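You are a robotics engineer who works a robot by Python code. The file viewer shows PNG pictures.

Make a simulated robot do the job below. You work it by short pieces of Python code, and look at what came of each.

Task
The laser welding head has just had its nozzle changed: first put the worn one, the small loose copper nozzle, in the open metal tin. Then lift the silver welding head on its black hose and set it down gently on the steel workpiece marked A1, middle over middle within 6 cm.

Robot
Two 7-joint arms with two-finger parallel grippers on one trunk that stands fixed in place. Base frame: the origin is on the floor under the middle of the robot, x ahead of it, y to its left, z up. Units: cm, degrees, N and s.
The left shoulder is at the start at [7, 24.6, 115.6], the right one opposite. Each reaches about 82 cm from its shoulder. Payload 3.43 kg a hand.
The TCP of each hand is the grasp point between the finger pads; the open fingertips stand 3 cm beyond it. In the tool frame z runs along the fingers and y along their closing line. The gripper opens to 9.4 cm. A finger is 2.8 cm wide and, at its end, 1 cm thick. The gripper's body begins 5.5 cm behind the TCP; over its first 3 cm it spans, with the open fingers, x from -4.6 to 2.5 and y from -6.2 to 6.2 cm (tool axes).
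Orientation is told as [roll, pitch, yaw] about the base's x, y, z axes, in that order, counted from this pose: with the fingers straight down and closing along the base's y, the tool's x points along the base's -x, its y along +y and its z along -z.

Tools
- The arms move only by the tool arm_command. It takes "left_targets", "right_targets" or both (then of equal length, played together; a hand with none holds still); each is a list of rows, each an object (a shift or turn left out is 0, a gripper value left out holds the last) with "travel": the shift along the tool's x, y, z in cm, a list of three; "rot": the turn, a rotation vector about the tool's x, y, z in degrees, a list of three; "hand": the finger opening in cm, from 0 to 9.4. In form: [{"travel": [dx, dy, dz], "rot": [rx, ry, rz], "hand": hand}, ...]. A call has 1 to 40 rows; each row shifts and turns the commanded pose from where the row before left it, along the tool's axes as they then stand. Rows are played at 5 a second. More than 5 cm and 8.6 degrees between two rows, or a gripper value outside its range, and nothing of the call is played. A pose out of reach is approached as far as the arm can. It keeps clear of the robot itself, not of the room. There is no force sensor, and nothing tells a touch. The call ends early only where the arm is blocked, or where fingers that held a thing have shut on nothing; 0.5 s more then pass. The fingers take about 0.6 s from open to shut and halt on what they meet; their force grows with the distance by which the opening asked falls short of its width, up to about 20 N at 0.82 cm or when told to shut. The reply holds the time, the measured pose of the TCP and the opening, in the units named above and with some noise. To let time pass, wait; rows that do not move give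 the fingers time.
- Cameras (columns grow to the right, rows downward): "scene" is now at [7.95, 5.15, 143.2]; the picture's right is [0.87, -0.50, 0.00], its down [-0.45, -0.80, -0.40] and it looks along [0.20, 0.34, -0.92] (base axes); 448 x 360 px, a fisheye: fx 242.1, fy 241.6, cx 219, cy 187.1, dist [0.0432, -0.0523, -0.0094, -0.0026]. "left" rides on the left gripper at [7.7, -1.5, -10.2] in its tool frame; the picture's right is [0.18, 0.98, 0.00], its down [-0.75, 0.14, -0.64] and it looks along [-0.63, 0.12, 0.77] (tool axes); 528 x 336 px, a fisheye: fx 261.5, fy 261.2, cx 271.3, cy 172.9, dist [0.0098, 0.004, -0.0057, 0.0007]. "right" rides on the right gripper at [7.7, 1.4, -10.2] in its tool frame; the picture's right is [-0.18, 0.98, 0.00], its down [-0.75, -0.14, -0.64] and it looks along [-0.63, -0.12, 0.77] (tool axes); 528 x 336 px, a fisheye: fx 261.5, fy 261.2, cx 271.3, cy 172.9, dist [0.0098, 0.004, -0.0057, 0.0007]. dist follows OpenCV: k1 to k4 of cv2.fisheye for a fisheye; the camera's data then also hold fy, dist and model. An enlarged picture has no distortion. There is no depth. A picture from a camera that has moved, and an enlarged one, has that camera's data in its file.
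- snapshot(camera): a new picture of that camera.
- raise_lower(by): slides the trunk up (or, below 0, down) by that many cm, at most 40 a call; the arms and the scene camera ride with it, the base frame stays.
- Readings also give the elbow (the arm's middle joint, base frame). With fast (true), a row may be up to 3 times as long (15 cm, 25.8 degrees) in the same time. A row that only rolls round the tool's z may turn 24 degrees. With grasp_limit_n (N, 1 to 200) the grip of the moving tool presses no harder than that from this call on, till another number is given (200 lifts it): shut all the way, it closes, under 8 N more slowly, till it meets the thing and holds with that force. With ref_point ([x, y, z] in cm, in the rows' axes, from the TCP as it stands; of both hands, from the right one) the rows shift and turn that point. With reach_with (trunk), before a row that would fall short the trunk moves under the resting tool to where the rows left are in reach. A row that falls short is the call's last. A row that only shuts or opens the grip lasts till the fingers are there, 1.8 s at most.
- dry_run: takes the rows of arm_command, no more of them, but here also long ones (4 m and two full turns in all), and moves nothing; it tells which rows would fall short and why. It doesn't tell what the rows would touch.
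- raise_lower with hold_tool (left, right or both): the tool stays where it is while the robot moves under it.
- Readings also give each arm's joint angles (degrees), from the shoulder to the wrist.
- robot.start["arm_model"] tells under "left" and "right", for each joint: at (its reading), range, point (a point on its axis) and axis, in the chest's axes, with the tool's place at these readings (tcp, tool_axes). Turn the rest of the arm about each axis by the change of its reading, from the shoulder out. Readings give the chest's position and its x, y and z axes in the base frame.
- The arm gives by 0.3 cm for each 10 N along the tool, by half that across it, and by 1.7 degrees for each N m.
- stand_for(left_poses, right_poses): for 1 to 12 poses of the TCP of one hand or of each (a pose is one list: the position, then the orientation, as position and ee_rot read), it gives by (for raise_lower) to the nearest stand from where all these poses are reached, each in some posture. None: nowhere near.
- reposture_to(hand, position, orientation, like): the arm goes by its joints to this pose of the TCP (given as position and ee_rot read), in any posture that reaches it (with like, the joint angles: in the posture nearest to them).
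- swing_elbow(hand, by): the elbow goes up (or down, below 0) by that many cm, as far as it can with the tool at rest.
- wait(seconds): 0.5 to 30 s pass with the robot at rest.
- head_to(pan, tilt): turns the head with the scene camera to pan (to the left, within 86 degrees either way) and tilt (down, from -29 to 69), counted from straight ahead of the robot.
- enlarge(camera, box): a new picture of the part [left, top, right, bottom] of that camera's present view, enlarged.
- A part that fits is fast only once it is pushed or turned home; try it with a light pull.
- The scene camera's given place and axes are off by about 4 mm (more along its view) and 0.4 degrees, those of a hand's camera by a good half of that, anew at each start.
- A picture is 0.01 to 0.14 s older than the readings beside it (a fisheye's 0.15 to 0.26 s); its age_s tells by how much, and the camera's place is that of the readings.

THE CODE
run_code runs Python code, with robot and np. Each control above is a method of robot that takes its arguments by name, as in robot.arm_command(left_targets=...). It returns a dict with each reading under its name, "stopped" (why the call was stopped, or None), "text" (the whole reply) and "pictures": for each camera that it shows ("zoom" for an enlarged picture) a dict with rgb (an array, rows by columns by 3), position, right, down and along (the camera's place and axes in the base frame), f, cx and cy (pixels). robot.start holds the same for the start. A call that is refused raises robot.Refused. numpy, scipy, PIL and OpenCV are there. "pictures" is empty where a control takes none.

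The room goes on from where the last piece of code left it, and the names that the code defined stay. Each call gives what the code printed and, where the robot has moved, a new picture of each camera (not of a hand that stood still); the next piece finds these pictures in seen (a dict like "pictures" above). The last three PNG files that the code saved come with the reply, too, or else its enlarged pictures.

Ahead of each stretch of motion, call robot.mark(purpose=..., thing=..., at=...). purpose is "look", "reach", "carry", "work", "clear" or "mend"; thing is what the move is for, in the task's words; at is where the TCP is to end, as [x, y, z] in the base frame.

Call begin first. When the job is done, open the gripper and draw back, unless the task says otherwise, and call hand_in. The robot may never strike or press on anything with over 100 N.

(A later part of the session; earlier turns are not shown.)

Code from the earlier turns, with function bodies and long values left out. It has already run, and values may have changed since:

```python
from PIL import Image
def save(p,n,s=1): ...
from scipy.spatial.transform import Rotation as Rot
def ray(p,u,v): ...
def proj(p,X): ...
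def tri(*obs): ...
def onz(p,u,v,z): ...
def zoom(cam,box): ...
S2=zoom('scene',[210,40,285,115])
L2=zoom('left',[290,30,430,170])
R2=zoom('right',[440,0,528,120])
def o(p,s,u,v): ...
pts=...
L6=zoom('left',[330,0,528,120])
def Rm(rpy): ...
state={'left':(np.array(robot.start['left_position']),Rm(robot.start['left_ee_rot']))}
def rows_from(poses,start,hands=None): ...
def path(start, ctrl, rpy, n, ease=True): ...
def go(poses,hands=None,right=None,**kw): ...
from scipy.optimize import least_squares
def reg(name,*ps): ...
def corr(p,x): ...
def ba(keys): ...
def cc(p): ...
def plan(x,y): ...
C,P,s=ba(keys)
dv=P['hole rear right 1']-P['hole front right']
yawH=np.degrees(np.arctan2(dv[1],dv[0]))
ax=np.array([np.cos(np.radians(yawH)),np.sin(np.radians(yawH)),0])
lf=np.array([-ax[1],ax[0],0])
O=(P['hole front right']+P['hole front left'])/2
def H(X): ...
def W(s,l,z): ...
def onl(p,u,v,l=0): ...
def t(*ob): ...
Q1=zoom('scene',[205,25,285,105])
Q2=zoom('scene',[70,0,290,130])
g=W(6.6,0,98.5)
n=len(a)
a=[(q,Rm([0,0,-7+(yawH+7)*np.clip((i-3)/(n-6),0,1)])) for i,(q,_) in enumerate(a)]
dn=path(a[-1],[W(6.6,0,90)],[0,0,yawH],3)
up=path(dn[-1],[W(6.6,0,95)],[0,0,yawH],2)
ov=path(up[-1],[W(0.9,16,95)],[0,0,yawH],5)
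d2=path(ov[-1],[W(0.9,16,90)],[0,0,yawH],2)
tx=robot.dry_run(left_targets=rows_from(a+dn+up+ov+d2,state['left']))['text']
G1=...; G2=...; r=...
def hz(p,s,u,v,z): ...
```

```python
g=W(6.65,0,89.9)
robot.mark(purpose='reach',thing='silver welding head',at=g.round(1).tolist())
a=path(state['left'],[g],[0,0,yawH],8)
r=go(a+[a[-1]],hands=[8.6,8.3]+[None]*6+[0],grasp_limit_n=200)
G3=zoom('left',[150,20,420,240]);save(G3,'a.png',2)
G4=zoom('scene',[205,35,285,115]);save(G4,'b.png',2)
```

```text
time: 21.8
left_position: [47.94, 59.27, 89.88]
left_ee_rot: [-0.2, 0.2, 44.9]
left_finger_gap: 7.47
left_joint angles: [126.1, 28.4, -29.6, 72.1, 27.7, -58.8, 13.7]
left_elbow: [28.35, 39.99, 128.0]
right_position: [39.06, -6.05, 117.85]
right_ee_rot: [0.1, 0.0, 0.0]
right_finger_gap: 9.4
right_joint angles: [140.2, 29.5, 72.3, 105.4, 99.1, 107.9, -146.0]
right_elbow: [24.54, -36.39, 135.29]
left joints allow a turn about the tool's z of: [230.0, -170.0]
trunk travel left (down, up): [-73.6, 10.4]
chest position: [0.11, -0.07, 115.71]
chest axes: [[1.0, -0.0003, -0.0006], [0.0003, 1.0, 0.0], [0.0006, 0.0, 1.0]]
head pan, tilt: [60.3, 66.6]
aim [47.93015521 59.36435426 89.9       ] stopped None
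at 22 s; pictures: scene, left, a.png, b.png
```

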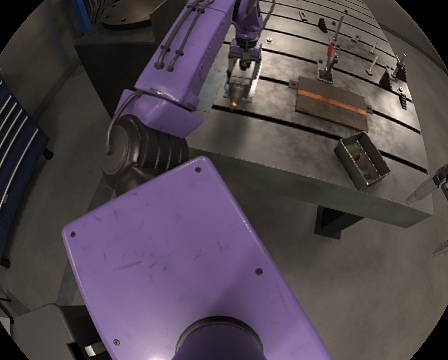

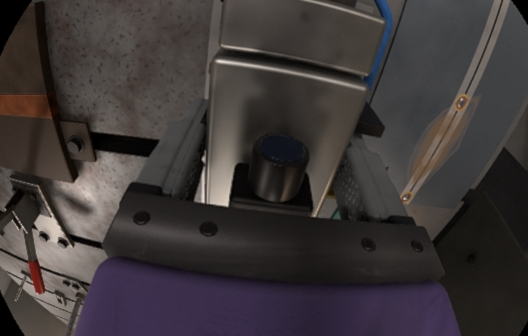

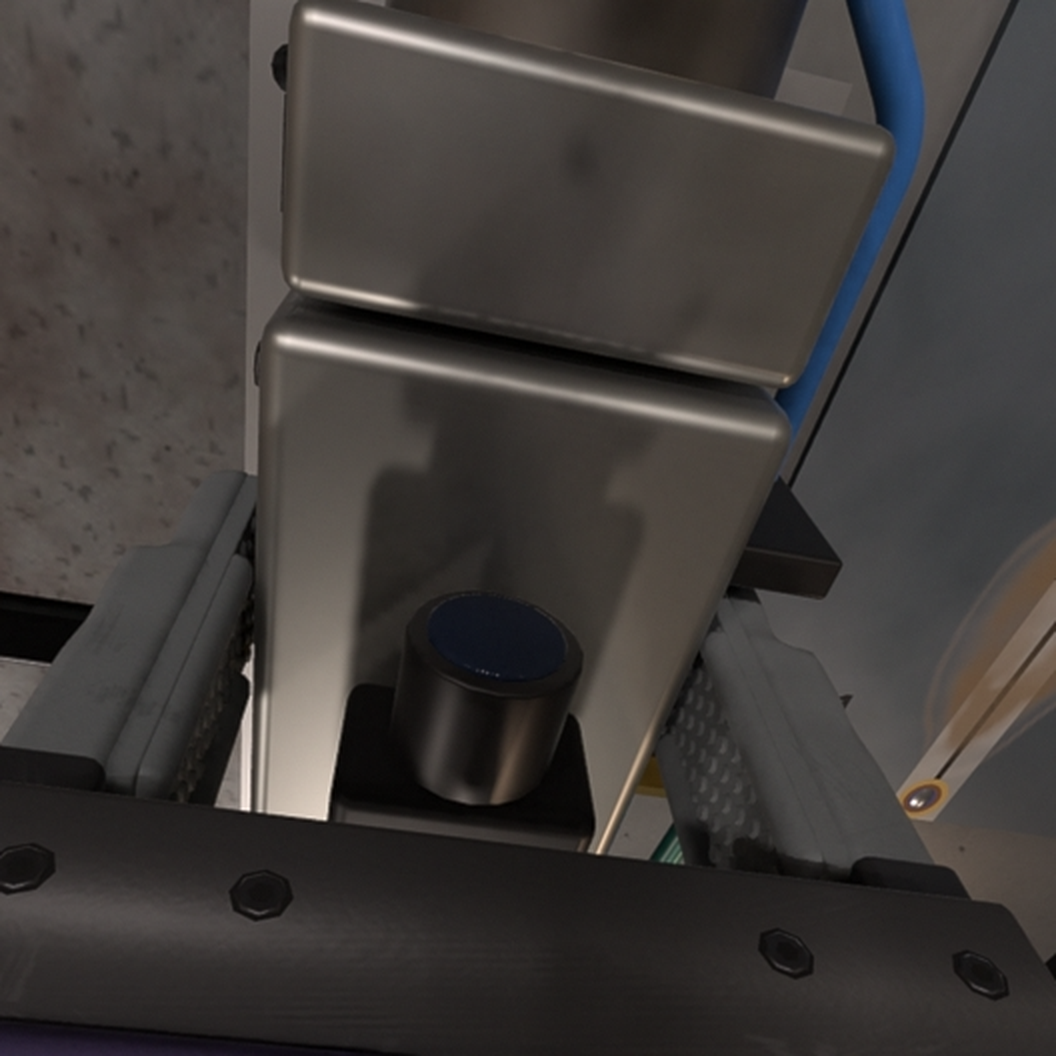

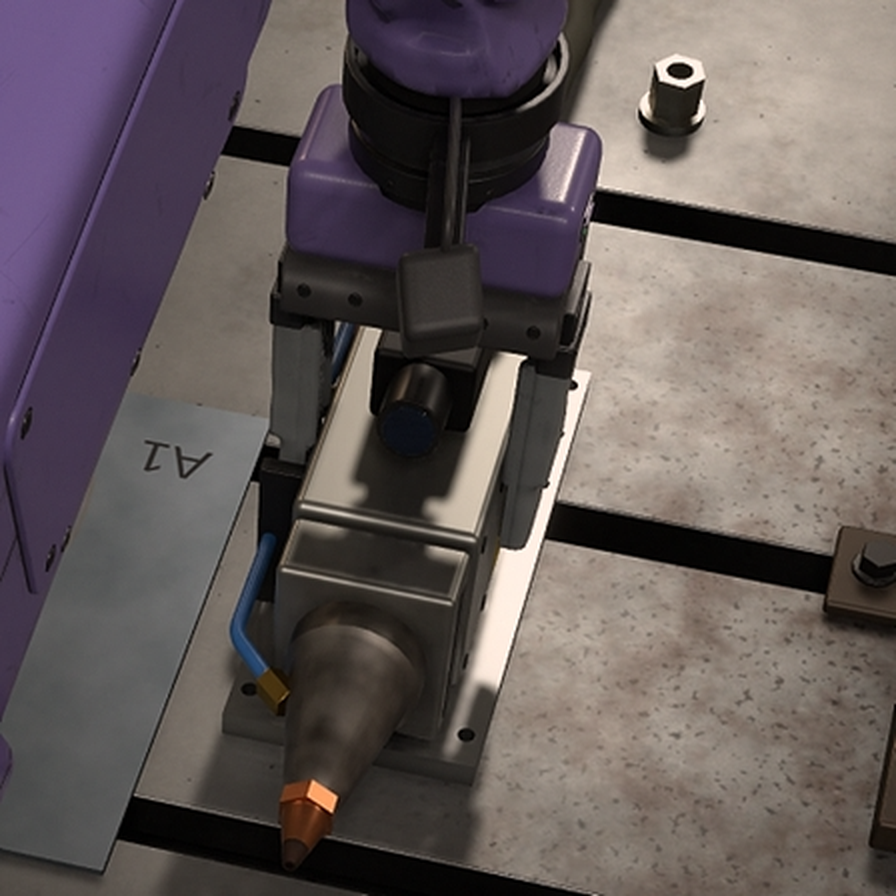

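```python
robot.mark(purpose='carry',thing='silver welding head to workpiece A1',at=W(1.0,15.9,90.2).round(1).tolist())
a=path(state['left'],[W(6.65,0,92.9)],[0,0,yawH],6)
r=go(a)
G5=zoom('left',[150,20,420,240]);save(G5,'a.png',2)
G6=zoom('scene',[205,35,285,115]);save(G6,'b.png',2)
G7=zoom('right',[470,20,528,130]);save(G7,'c.png',1.7)
```

```text
time: 23.5
left_position: [47.7, 59.48, 92.35]
left_ee_rot: [0.1, 0.4, 45.0]
left_finger_gap: 7.02
left_joint angles: [129.6, 27.2, -31.3, 73.2, 27.4, -61.4, 15.1]
left_elbow: [27.64, 39.02, 129.55]
right_position: [39.25, -5.75, 117.88]
right_ee_rot: [0.0, 0.1, -0.1]
right_finger_gap: 9.4
right_joint angles: [140.2, 29.5, 72.3, 105.4, 99.1, 107.9, -146.0]
right_elbow: [24.54, -36.39, 135.29]
left joints allow a turn about the tool's z of: [230.0, -170.0]
trunk travel left (down, up): [-73.6, 10.4]
chest position: [0.14, 0.2, 115.63]
chest axes: [[1.0, 0.0001, -0.0016], [-0.0001, 1.0, -0.0021], [0.0016, 0.0021, 1.0]]
head pan, tilt: [60.3, 66.6]
aim [47.93015521 59.36435426 92.9       ] stopped None
at 24 s; pictures: scene, left, a.png, b.png, c.png
```

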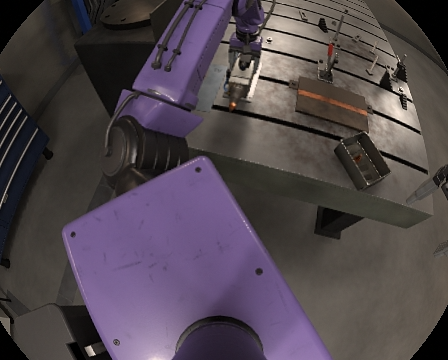

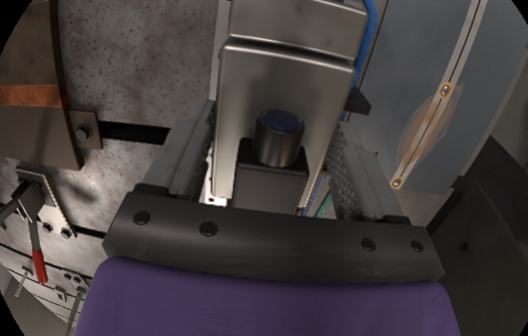

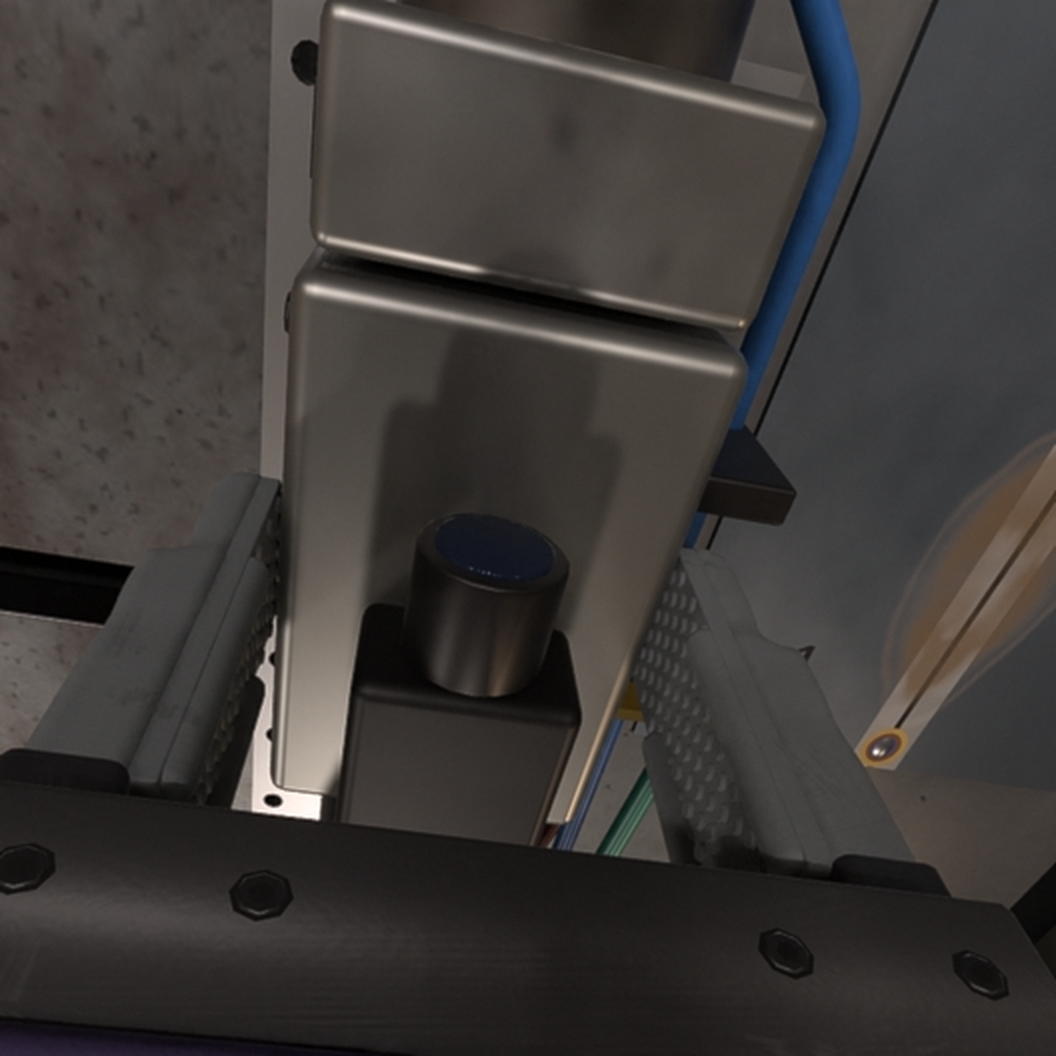

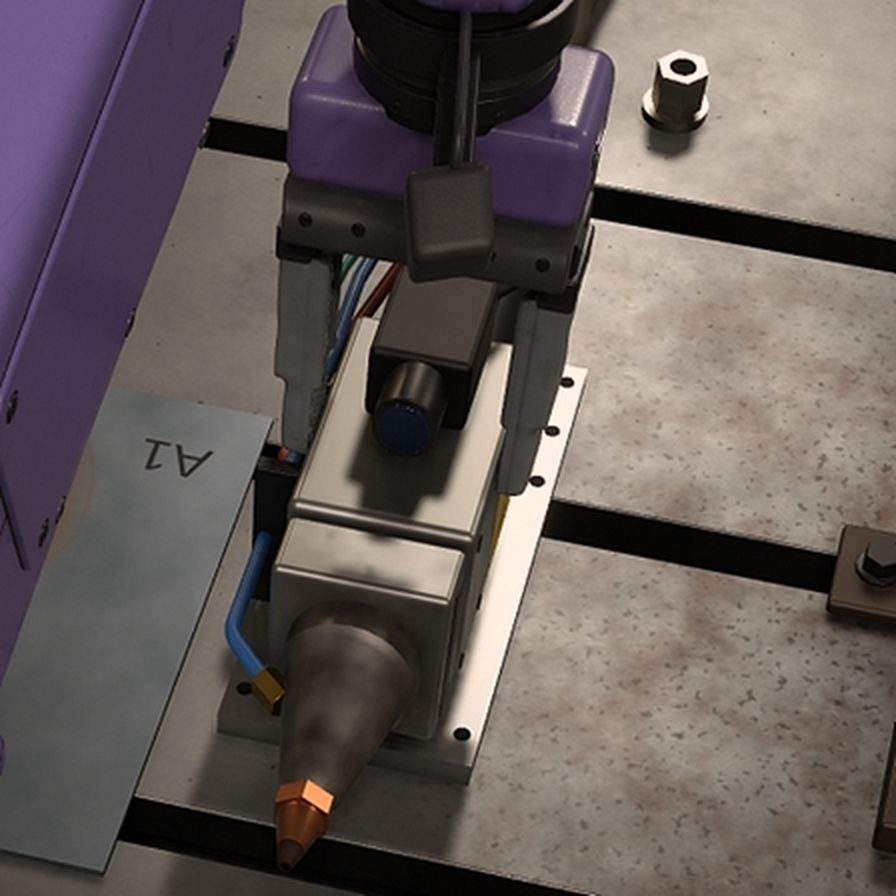

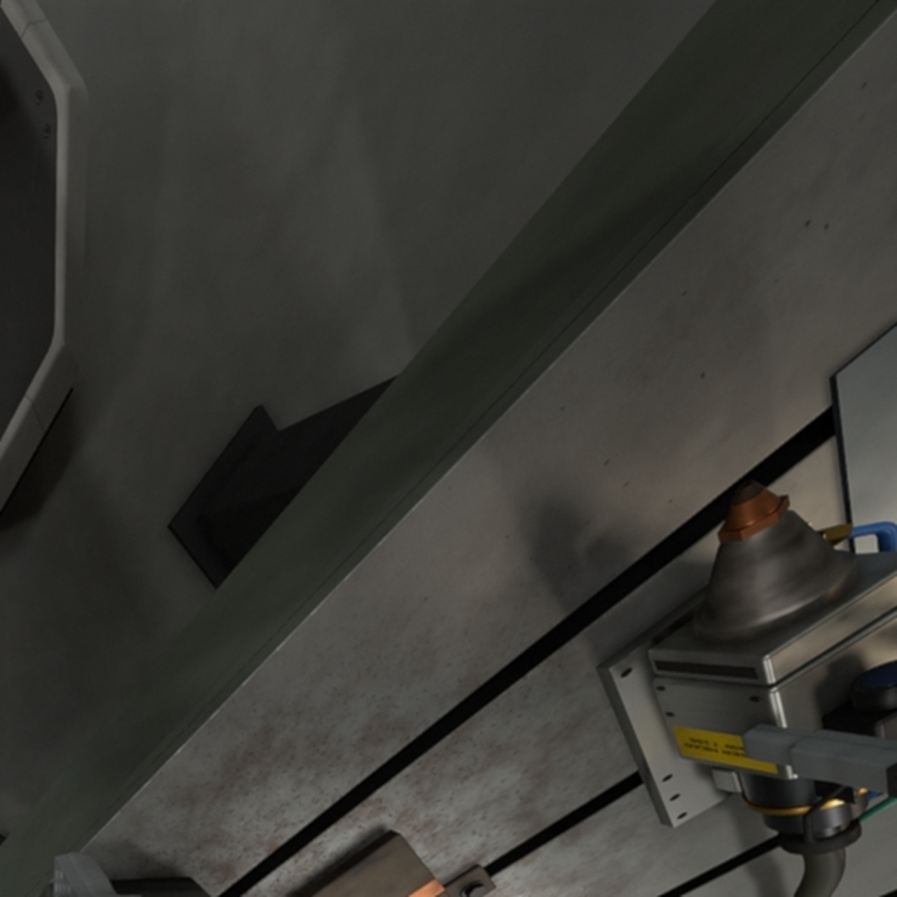

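```python
sn=robot.snapshot(camera='left');print(sn['text'])
print({k:v for k,v in sn['pictures']['left'].items() if k!='rgb'})
Xo=np.array([[-0.84,-3.12,89.55],[-0.84,3.12,89.55],[2.1,-3.23,89.78],[2.1,3.23,89.78],[5.0,0,91.22],[3.8,5.13,89.6]])
def pose_rel(p,s,uv):
    p=cc(p)
    def f(x):
        R=Rot.from_rotvec(np.radians(x[3:])).as_matrix();c0=np.array([6.6,0,88.])
        return np.concatenate([proj(p,W(*(R@(X-c0)+c0+x[:3])))-np.array(o(p,s,*q)[1:]) for X,q in zip(Xo,uv)])
    s_=least_squares(f,np.zeros(6));return s_.x.round(2),np.abs(s_.fun).max().round(1)
print(pose_rel(G3,2,[(307,13),(880,149),(281,342),(779,435),(497,635),(840,566)]))
print(pose_rel(G5,2,[(338,11),(811,122),(310,288),(733,370),(495,546),(795,494)]))
save(zoom('left',[130,85,240,205]),'a.png',1.7);save(zoom('left',[305,100,415,220]),'b.png',1.7);save(zoom('right',[500,50,528,110]),'c.png',1.7)
```

```text
taken
{'position': array([ 43.31,  53.04, 102.46]), 'right': array([-0.8258,  0.5639,  0.0033]), 'down': array([0.4363, 0.6351, 0.6374]), 'along': array([ 0.3573,  0.5279, -0.7705]), 'f': 261.5, 'cx': 271.3, 'cy': 172.9, 'fy': 261.2, 'dist': array([ 0.0098,  0.004 , -0.0057,  0.0007]), 'model': 'fisheye', 'age_s': 0.186}
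Traceback (most recent call last):
  File "code21", line 10, in <module>
    print(pose_rel(G3,2,[(307,13),(880,149),(281,342),(779,435),(497,635),(840,566)]))
          ~~~~~~~~^^^^^^^^^^^^^^^^^^^^^^^^^^^^^^^^^^^^^^^^^^^^^^^^^^^^^^^^^^^^^^^^^^^
  File "code21", line 5, in pose_rel
    p=cc(p)
  File "code10", line 34, in cc
    def cc(p): return corr(p,C[names.index(camof[id(p)])])
                                           ~~~~~^^^^^^^
KeyError: 140546177391040
at 24 s; pictures: none, as the robot has not moved
```

```python
reg('left',G3,G5);reg('scene',G4,G6)
print(pose_rel(G3,2,[(307,13),(880,149),(281,342),(779,435),(497,635),(840,566)]))
print(pose_rel(G5,2,[(338,11),(811,122),(310,288),(733,370),(495,546),(795,494)]))
for p,q in ((G2,[(469,735),(572,385),(251,690)]),(G4,[(466,735),(571,385),(249,689)]),(G6,[(462,734),(567,382),(244,689)])):
    print([hz(p,2,*u,82.73) for u in q])
save(zoom('left',[130,85,240,205]),'a.png',1.7);save(zoom('left',[305,100,415,220]),'b.png',1.7);save(zoom('right',[500,50,528,110]),'c.png',1.7)
```

```text
(array([-0.01,  0.08, -0.03, -1.89, -0.49, -0.66]), np.float64(4.6))
(array([-0.14,  0.34,  0.03, -1.46, -1.66, -0.36]), np.float64(4.2))
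[array([ 7.000e-02, -4.300e+00,  8.273e+01]), array([20.11, -4.32, 82.73]), array([5.000e-02, 4.380e+00, 8.273e+01])]
[array([ 4.000e-02, -4.240e+00,  8.273e+01]), array([20.1 , -4.33, 82.73]), array([8.000e-02, 4.410e+00, 8.273e+01])]
[array([ 4.000e-02, -4.010e+00,  8.273e+01]), array([20.11, -4.06, 82.73]), array([1.000e-02, 4.640e+00, 8.273e+01])]
at 24 s; pictures: a.png, b.png, c.png
```

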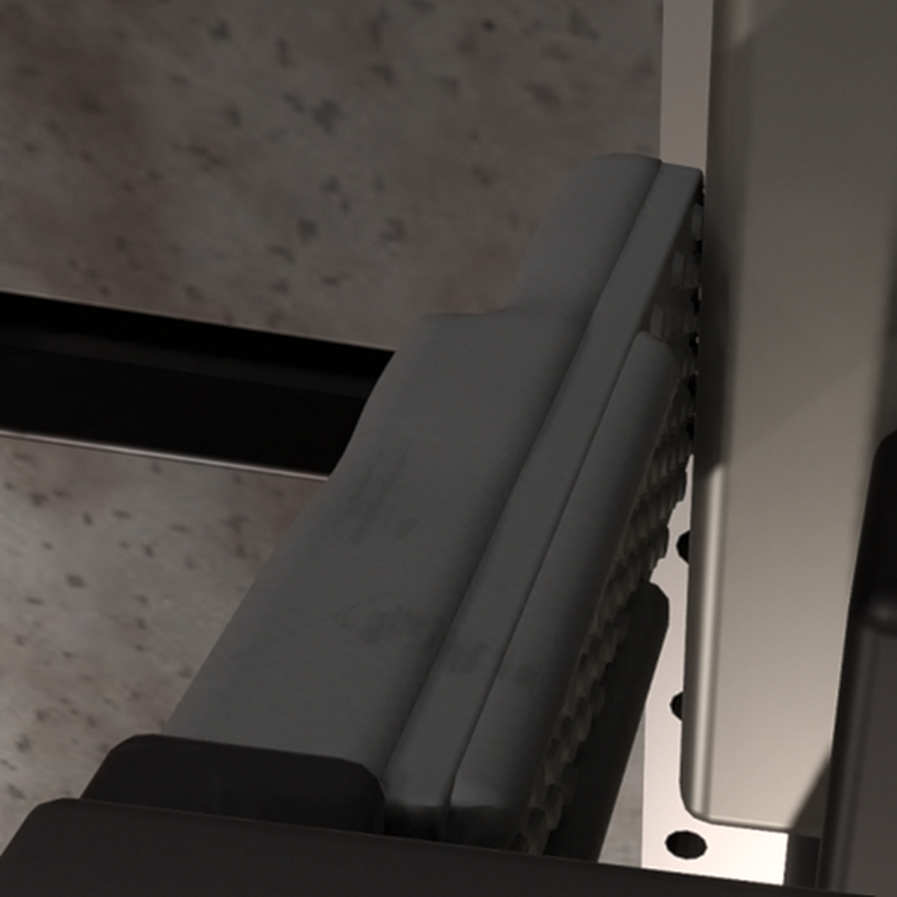

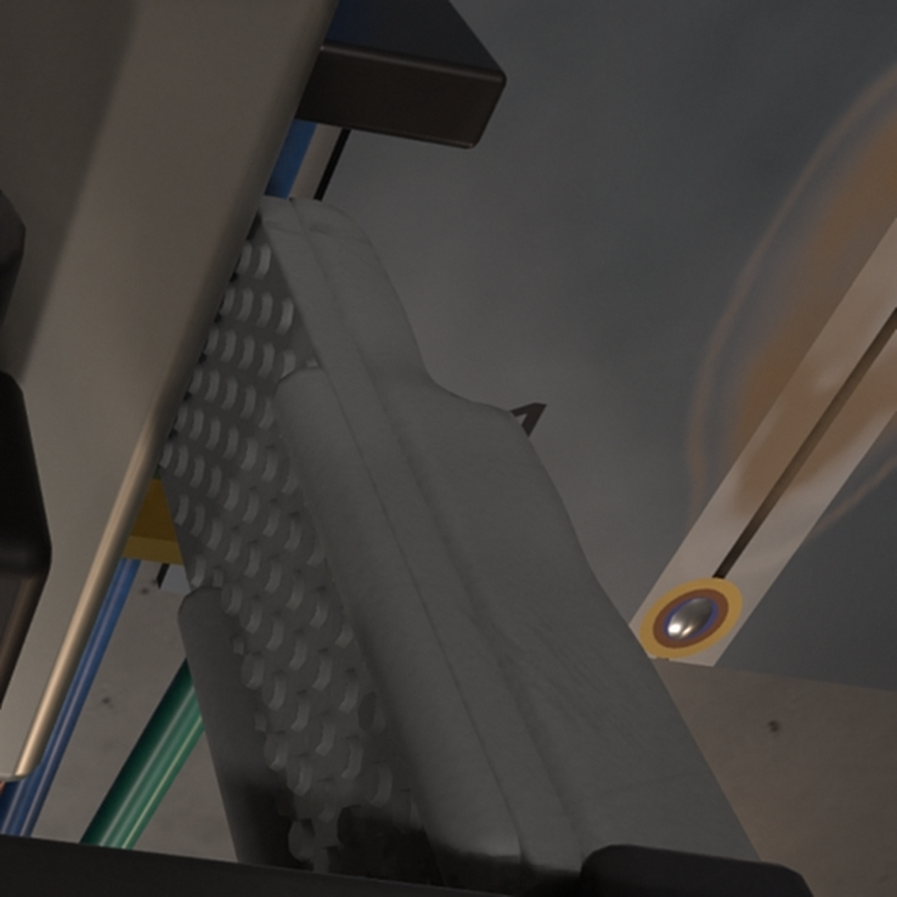

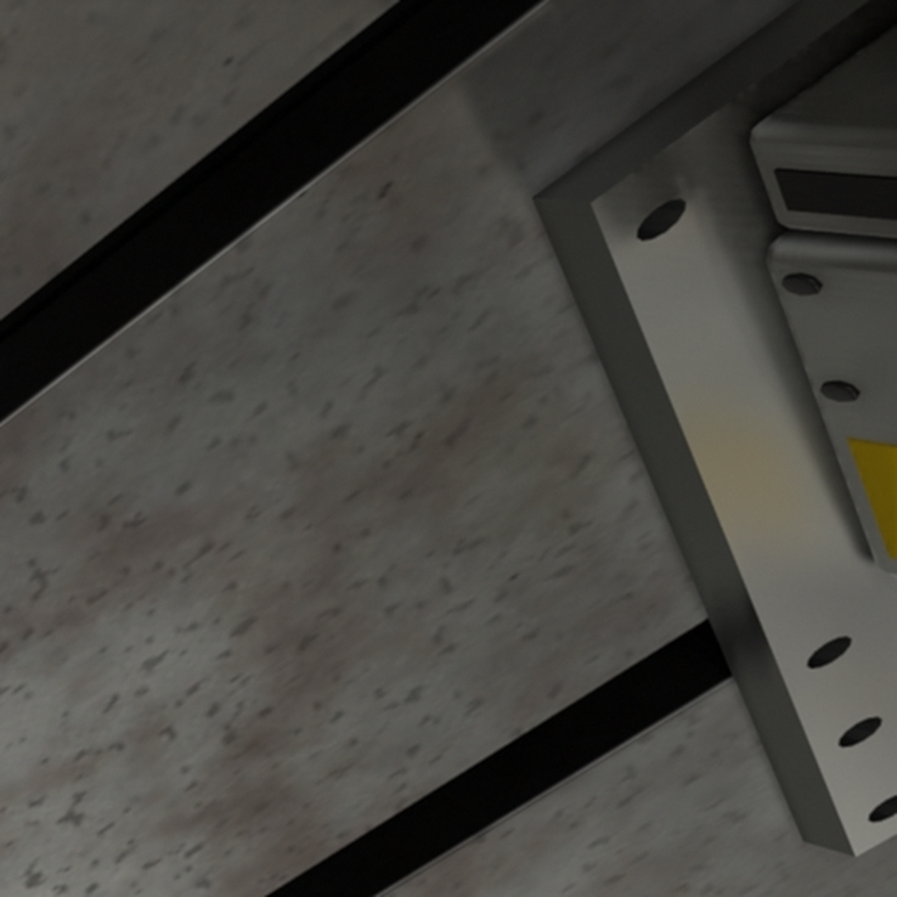

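```python
def tool_pt(p,s,u,v,axis,val):
    # point in the tool frame on a plane axis=val
    _,uu,vv=o(p,s,u,v)
    A=np.array([[0.1835,0.983,0],[-0.7537,0.1407,-0.642],[-0.6311,0.1178,0.7667]])
    d=np.array([(uu-p['cx'])/p['f'],(vv-p['cy'])/p['f'],1])@A;oo=np.array([7.7,-1.45,-10.2])
    return (oo+d*(val-oo[axis])/d[axis]).round(2)
FA=zoom('left',[130,85,240,205]);FB=zoom('left',[305,100,415,220])
print('A tip',tool_pt(FA,1.7,700,170,2,3.0),'B tip',tool_pt(FB,1.7,262,200,2,3.0))
for nm,p,q in [('A ridge foot',FA,(640,332)),('A ridge top',FA,(675,360)),('A ridge end',FA,(520,805)),('A face end',FA,(455,795)),('A step',FA,(515,305)),('A step out',FA,(425,316)),('B ridge foot',FB,(318,368)),('B ridge top',FB,(274,390)),('B step',FB,(428,380))]:
    print(nm,tool_pt(p,1.7,*q,0,1.35))
print('far ridge',tool_pt(FB,1.7,218,590,1,3.55),tool_pt(FB,1.7,180,605,1,3.3))
print('body sides',[hz(G5,2,*q,89.45) for q in [(293,300),(272,780),(746,375),(572,820)]])
print('body sides G3',[hz(G3,2,*q,89.45) for q in [(260,350),(253,800),(793,440),(612,850)]])
save(G3,'a.png',2)
im=Image.fromarray(G3['rgb']).crop((60,210,180,420)).resize((600,1050),Image.LANCZOS);im2=Image.fromarray(G3['rgb']).crop((300,230,420,440)).resize((600,1050),Image.LANCZOS)
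Image.fromarray(np.clip(np.hstack([im,im2]).astype(float)*1.8,0,255).astype(np.uint8)).save('a.png')
```

```text
A tip [ 1.4  -3.45  3.  ] B tip [1.39 3.77 3.  ]
A ridge foot [ 1.35 -3.43  0.43]
A ridge top [ 1.35 -3.13  0.14]
A ridge end [ 1.35 -3.1  -4.19]
A face end [ 1.35 -3.41 -4.18]
A step [ 1.35 -4.3   0.52]
A step out [ 1.35 -4.81  0.19]
B ridge foot [1.35 3.68 0.48]
B ridge top [1.35 3.24 0.08]
B step [1.35 4.57 0.56]
far ridge [-0.65  3.55  0.19] [-0.86  3.3   0.18]
body sides [array([ 2.25, -3.04, 89.45]), array([12.16, -3.02, 89.45]), array([ 2.06,  3.89, 89.45]), array([12.23,  3.91, 89.45])]
body sides G3 [array([ 2.37, -3.31, 89.45]), array([10.48, -3.27, 89.45]), array([ 2.25,  3.71, 89.45]), array([10.63,  3.77, 89.45])]
at 24 s; pictures: a.png
```

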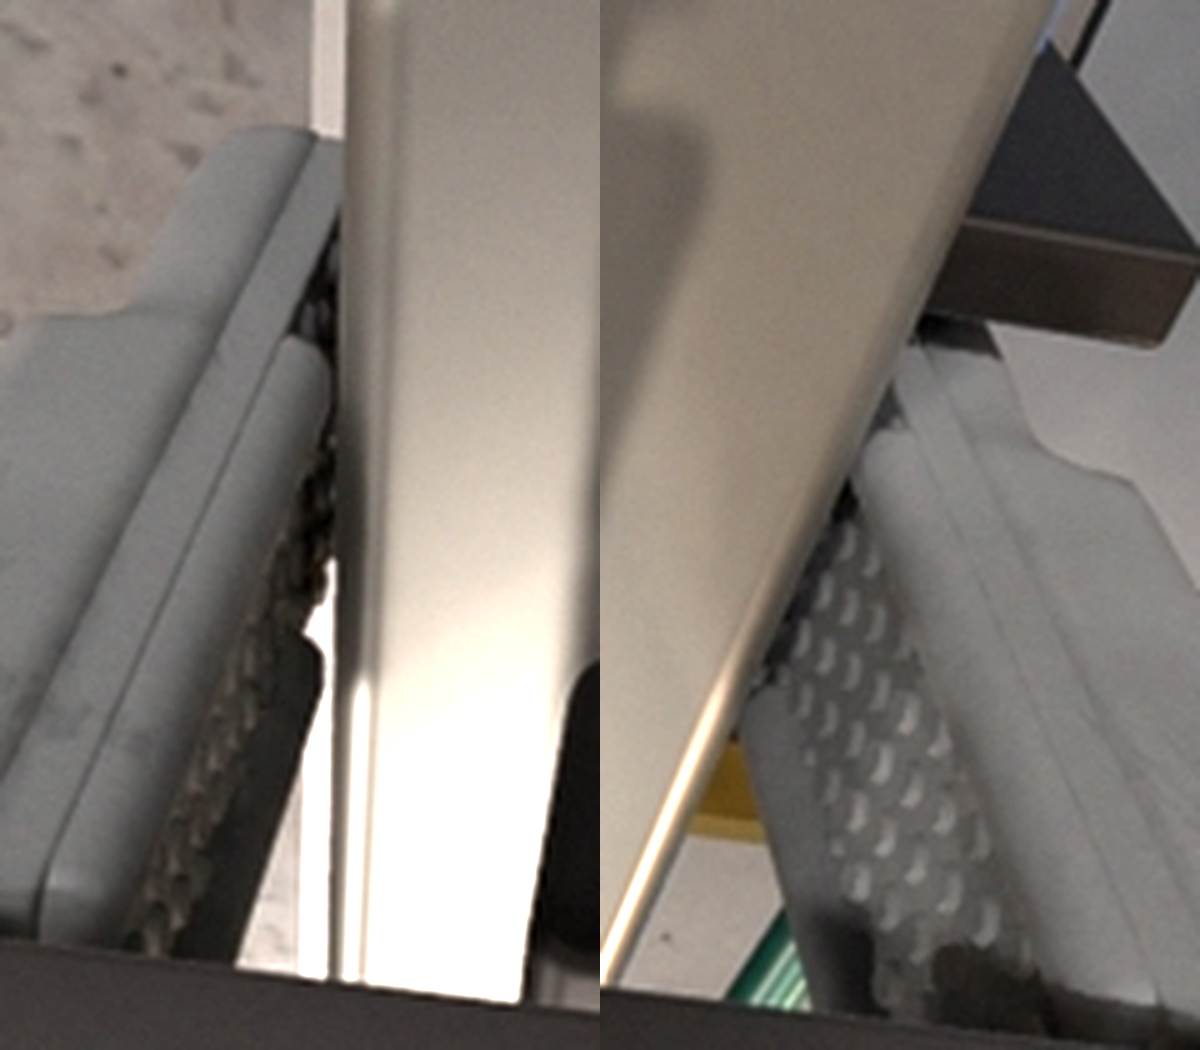

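```python
reg('left',FA,FB)
def sz(*obs):
    A=[];b=[]
    for p,u,v in obs:
        oo,d=ray(cc(p),u,v);oo=H(oo);n=np.array([d[2],-(d@ax)]);n/=np.linalg.norm(n);A.append(n);b.append(n@oo[[0,2]])
    x=np.linalg.lstsq(np.array(A),np.array(b),rcond=None)[0];return x.round(2),(np.array(A)@x-b).round(2)
print('fitting front',sz(o(G1,2,610,546),o(FB,1.7,160,480),o(S2,2,285,374)))
print('fitting top front',sz(o(G1,2,607,558),o(FB,1.7,150,538),o(S2,2,285,350)))
print('bracket top rear',sz(o(G1,2,737,391),o(FB,1.7,476,148),o(G3,2,823,599),o(S2,2,229,423)))
print('blue',[hz(G5,2,*q,86.4) for q in [(826,90),(859,95),(790,250),(808,250)]])
print('bracket',hz(G5,2,795,494,89.5),'tips',H(onz(*o(cc(FA),1.7,700,170),89.33)),H(onz(*o(cc(FB),1.7,262,200),89.33)), H(r['left_position']))
save(zoom('scene',[215,60,255,100]),'a.png',2)
```

```text
fitting front (array([ 8.59, 88.43]), array([-0.12,  0.19, -0.07]))
fitting top front (array([ 8.36, 89.58]), array([-0.15,  0.27, -0.12]))
bracket top rear (array([ 4.38, 89.47]), array([-0.01, -0.05,  0.08, -0.02]))
blue [array([-1.51,  4.6 , 86.4 ]), array([-1.55,  5.14, 86.4 ]), array([ 0.66,  5.  , 86.4 ]), array([ 0.6 ,  5.31, 86.4 ])]
bracket [ 3.73  5.47 89.5 ] tips [ 5.12 -3.15 89.33] [ 5.16  4.01 89.33] [ 6.57  0.24 92.35]
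at 24 s; pictures: a.png
```

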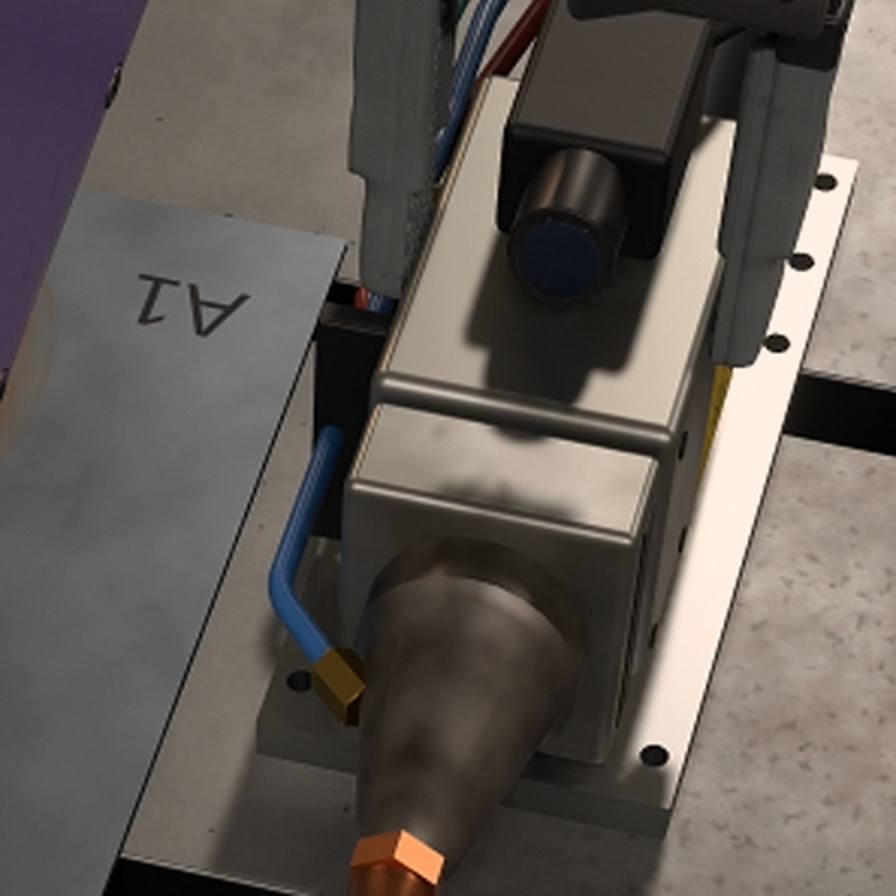

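```python
g=W(7.05,0.2,89.2)
robot.mark(purpose='mend',thing='silver welding head (deeper grip after the slip)',at=g.round(1).tolist())
Rh=Rm([0,0,yawH])
a0=[(W(6.7,0.1,92.4),Rh),(W(6.7,0.1,92.4),Rh)]
a=path(a0[-1],[W(7.05,0.2,92.2),g],[0,0,yawH],6)
r=go(a0+a,hands=[None,7.9]+[None]*6)
print(H(r['left_position']))
G8=zoom('left',[150,20,420,240]);save(G8,'a.png',2)
G9=zoom('scene',[215,60,255,100]);save(G9,'b.png',2)
```

```text
time: 25.7
left_position: [48.04, 59.66, 89.64]
left_ee_rot: [0.5, -0.1, 45.0]
left_finger_gap: 7.88
left_joint angles: [124.5, 28.9, -29.1, 70.0, 27.3, -59.5, 14.5]
left_elbow: [28.85, 39.62, 127.61]
right_position: [38.99, -6.09, 117.93]
right_ee_rot: [0.2, -0.1, 0.0]
right_finger_gap: 9.4
right_joint angles: [140.1, 29.5, 72.3, 105.5, 99.1, 107.8, -145.9]
right_elbow: [24.54, -36.39, 135.29]
left joints allow a turn about the tool's z of: [230.0, -170.0]
trunk travel left (down, up): [-73.6, 10.4]
chest position: [-0.14, -0.13, 115.63]
chest axes: [[1.0, 0.0, 0.0011], [0.0, 1.0, 0.0016], [-0.0011, -0.0016, 1.0]]
head pan, tilt: [60.3, 66.6]
aim [48.07093584 59.78883137 89.2       ] stopped None
[ 6.94  0.13 89.64]
at 26 s; pictures: scene, right, left, a.png, b.png
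```

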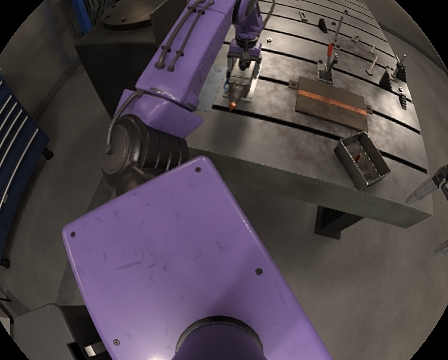

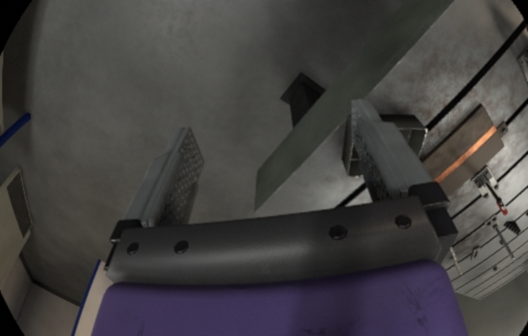

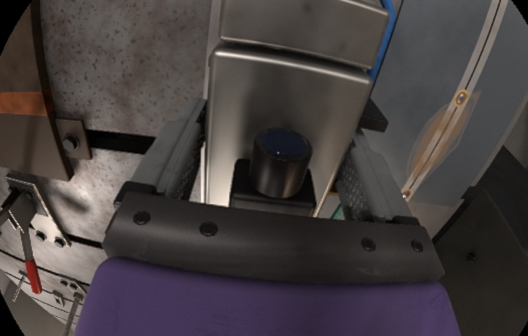

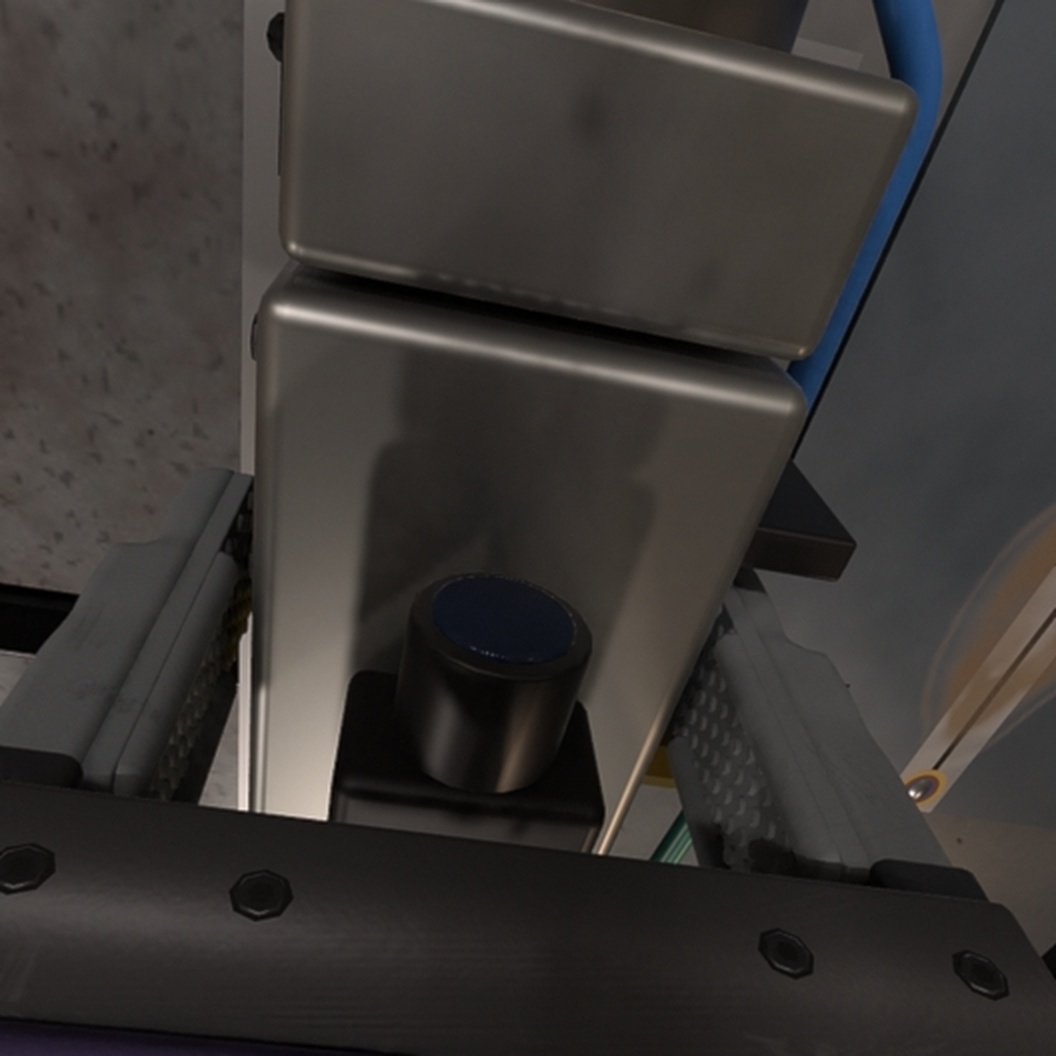

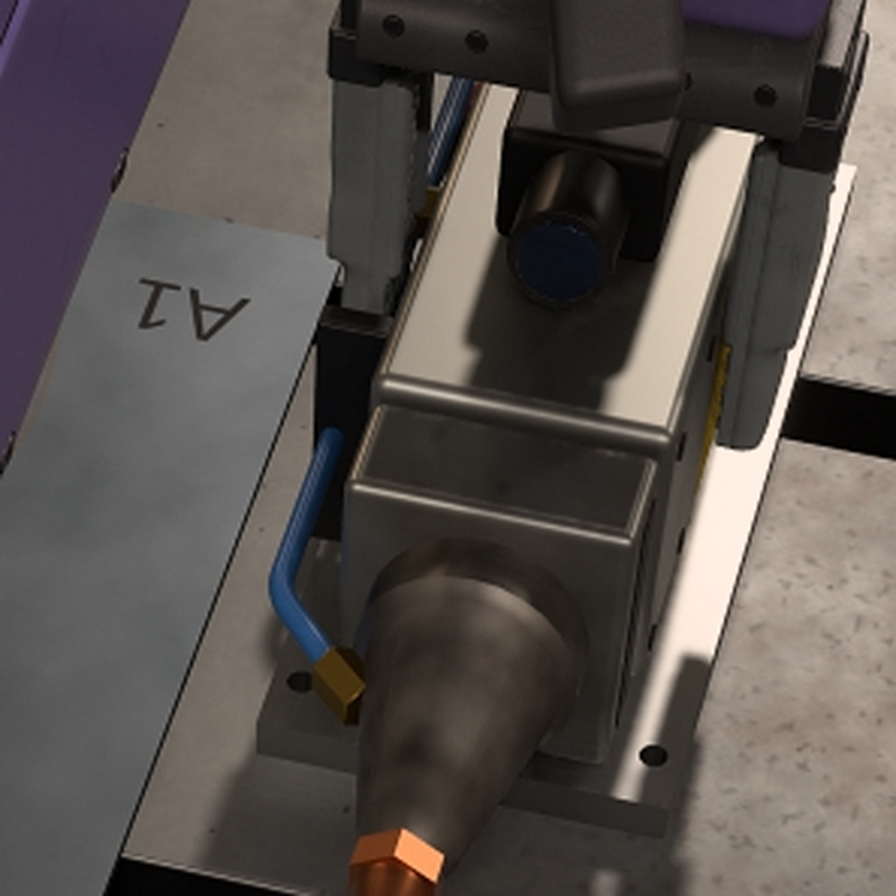

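```python
r=go([(W(7.05,0.2,89.3),Rh)]*2,hands=[None,0],grasp_limit_n=200)
print(H(r['left_position']))
G10=zoom('left',[150,20,420,240]);save(G10,'a.png',1.5)
robot.mark(purpose='carry',thing='silver welding head to workpiece A1',at=W(1.4,15.9,90).round(1).tolist())
a=path(state['left'],[W(7.05,0.2,91.0)],[0,0,yawH],6,ease=False)
r=go(a)
print(H(r['left_position']))
G11=zoom('left',[150,20,420,240]);save(G11,'b.png',1.5)
G12=zoom('scene',[215,60,255,100]);save(G12,'c.png',2)
```

```text
time: 26.8
left_position: [48.01, 59.7, 89.62]
left_ee_rot: [0.7, -0.1, 45.0]
left_finger_gap: 7.46
left_joint angles: [124.6, 28.8, -29.2, 70.1, 27.2, -59.5, 14.6]
left_elbow: [28.76, 39.86, 127.41]
right_position: [39.03, -6.05, 117.93]
right_ee_rot: [0.2, 0.0, -0.1]
right_finger_gap: 9.4
right_joint angles: [140.2, 29.5, 72.3, 105.4, 99.1, 107.9, -146.0]
right_elbow: [24.54, -36.39, 135.29]
left joints allow a turn about the tool's z of: [230.0, -170.0]
trunk travel left (down, up): [-73.6, 10.4]
chest position: [-0.11, -0.08, 115.61]
chest axes: [[1.0, -0.0001, 0.0008], [0.0001, 1.0, 0.0012], [-0.0008, -0.0012, 1.0]]
head pan, tilt: [60.3, 66.6]
aim [48.07093584 59.78883137 89.3       ] stopped None
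[ 6.94  0.18 89.62]
time: 29.2
left_position: [48.0, 59.81, 90.58]
left_ee_rot: [-0.1, 0.2, 44.8]
left_finger_gap: 6.98
left_joint angles: [126.5, 28.8, -29.7, 70.6, 27.2, -60.7, 14.7]
left_elbow: [28.16, 39.98, 128.31]
right_position: [39.04, -6.09, 117.75]
right_ee_rot: [0.1, 0.1, 0.0]
right_finger_gap: 9.4
right_joint angles: [140.2, 29.5, 72.3, 105.4, 99.1, 107.9, -146.0]
right_elbow: [24.54, -36.39, 135.29]
left joints allow a turn about the tool's z of: [230.0, -170.0]
trunk travel left (down, up): [-73.6, 10.4]
chest position: [0.19, 0.17, 115.66]
chest axes: [[1.0, 0.0001, -0.0006], [-0.0001, 1.0, -0.001], [0.0006, 0.001, 1.0]]
head pan, tilt: [60.3, 66.6]
aim [48.07093584 59.78883137 91.        ] stopped None
[ 7.01  0.27 90.58]
at 29 s; pictures: scene, left, a.png, b.png, c.png
```

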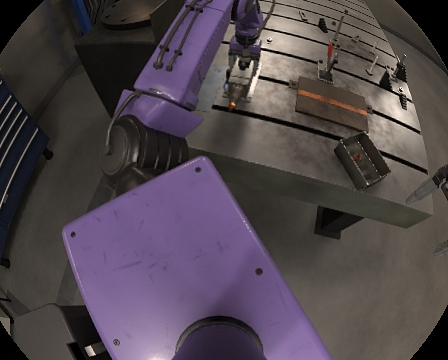

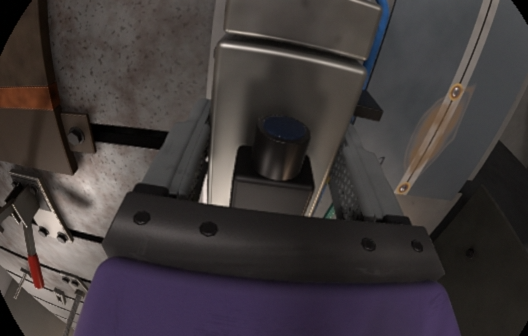

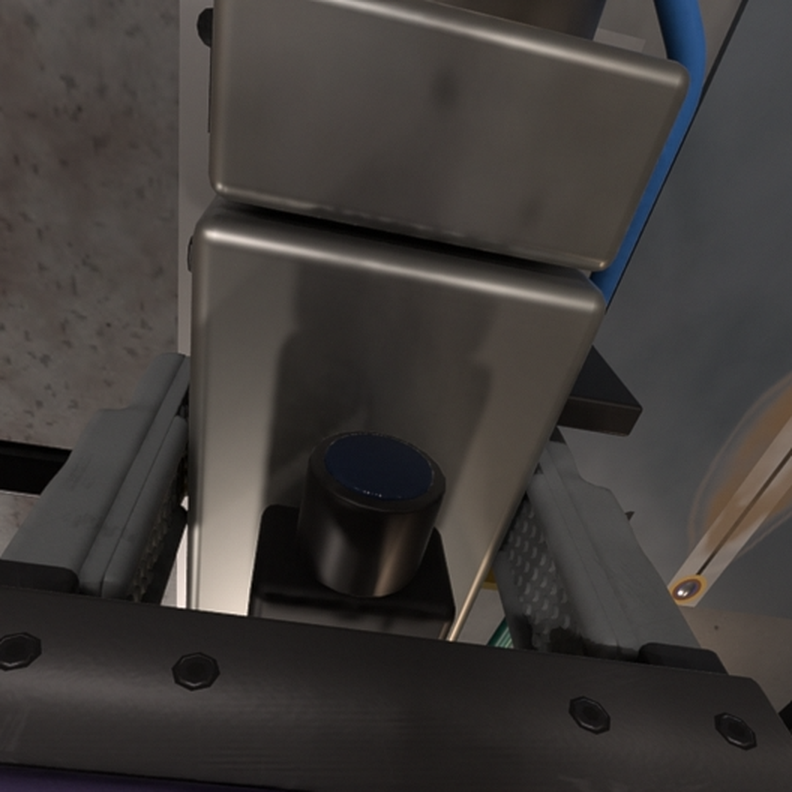

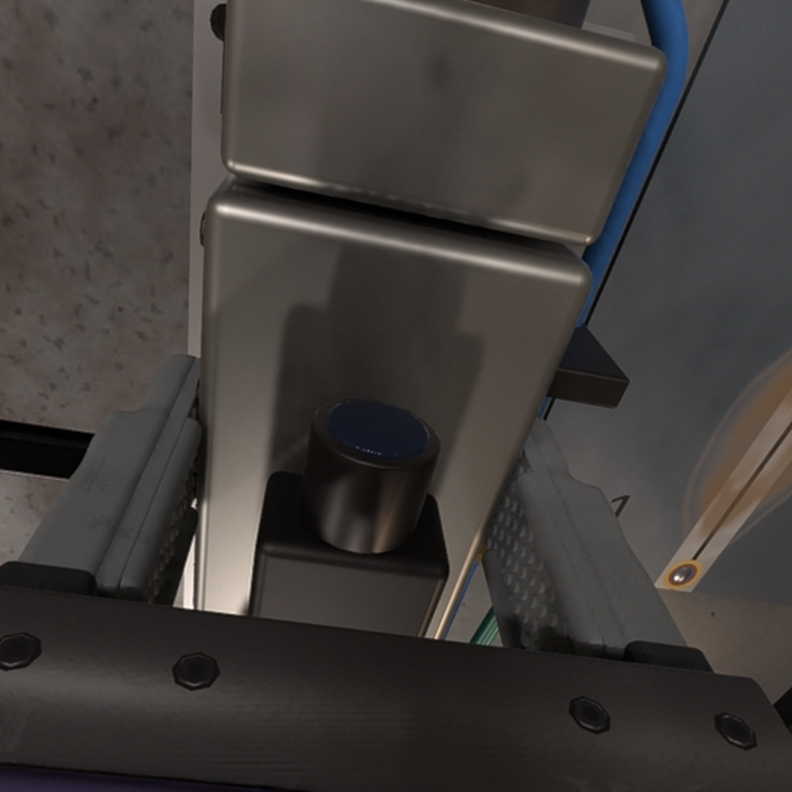

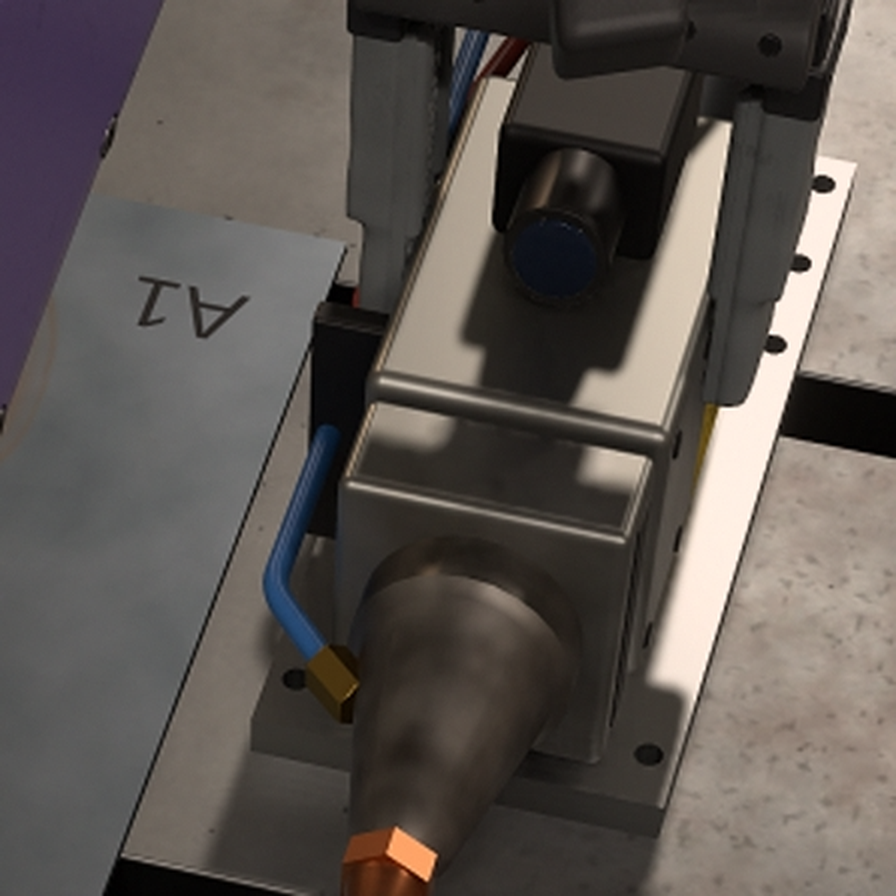

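```python
a=path(state['left'],[W(7.05,0.2,91.9)],[0,0,yawH],4,ease=False)
r=go(a)
print(H(r['left_position']))
G13=zoom('left',[150,20,420,240]);save(G13,'b.png',1.5)
G14=zoom('scene',[215,60,255,100]);save(G14,'c.png',2)
G15=zoom('right',[500,50,528,110]);save(G15,'d.png',1.7)
```

```text
time: 30.4
left_position: [48.09, 60.0, 91.25]
left_ee_rot: [0.0, 0.4, 44.9]
left_finger_gap: 6.98
left_joint angles: [127.4, 28.4, -30.1, 71.0, 27.2, -61.4, 15.2]
left_elbow: [28.21, 39.92, 128.56]
right_position: [39.11, -5.77, 117.81]
right_ee_rot: [0.0, 0.1, 0.0]
right_finger_gap: 9.4
right_joint angles: [140.2, 29.5, 72.3, 105.4, 99.1, 107.9, -146.0]
right_elbow: [24.54, -36.39, 135.29]
left joints allow a turn about the tool's z of: [230.0, -170.0]
trunk travel left (down, up): [-73.6, 10.4]
chest position: [0.08, 0.23, 115.65]
chest axes: [[1.0, 0.0, -0.0017], [0.0, 1.0, -0.0023], [0.0017, 0.0023, 1.0]]
head pan, tilt: [60.3, 66.6]
aim [48.07093584 59.78883137 91.9       ] stopped None
[ 7.21  0.34 91.25]
at 30 s; pictures: scene, left, b.png, c.png, d.png
```

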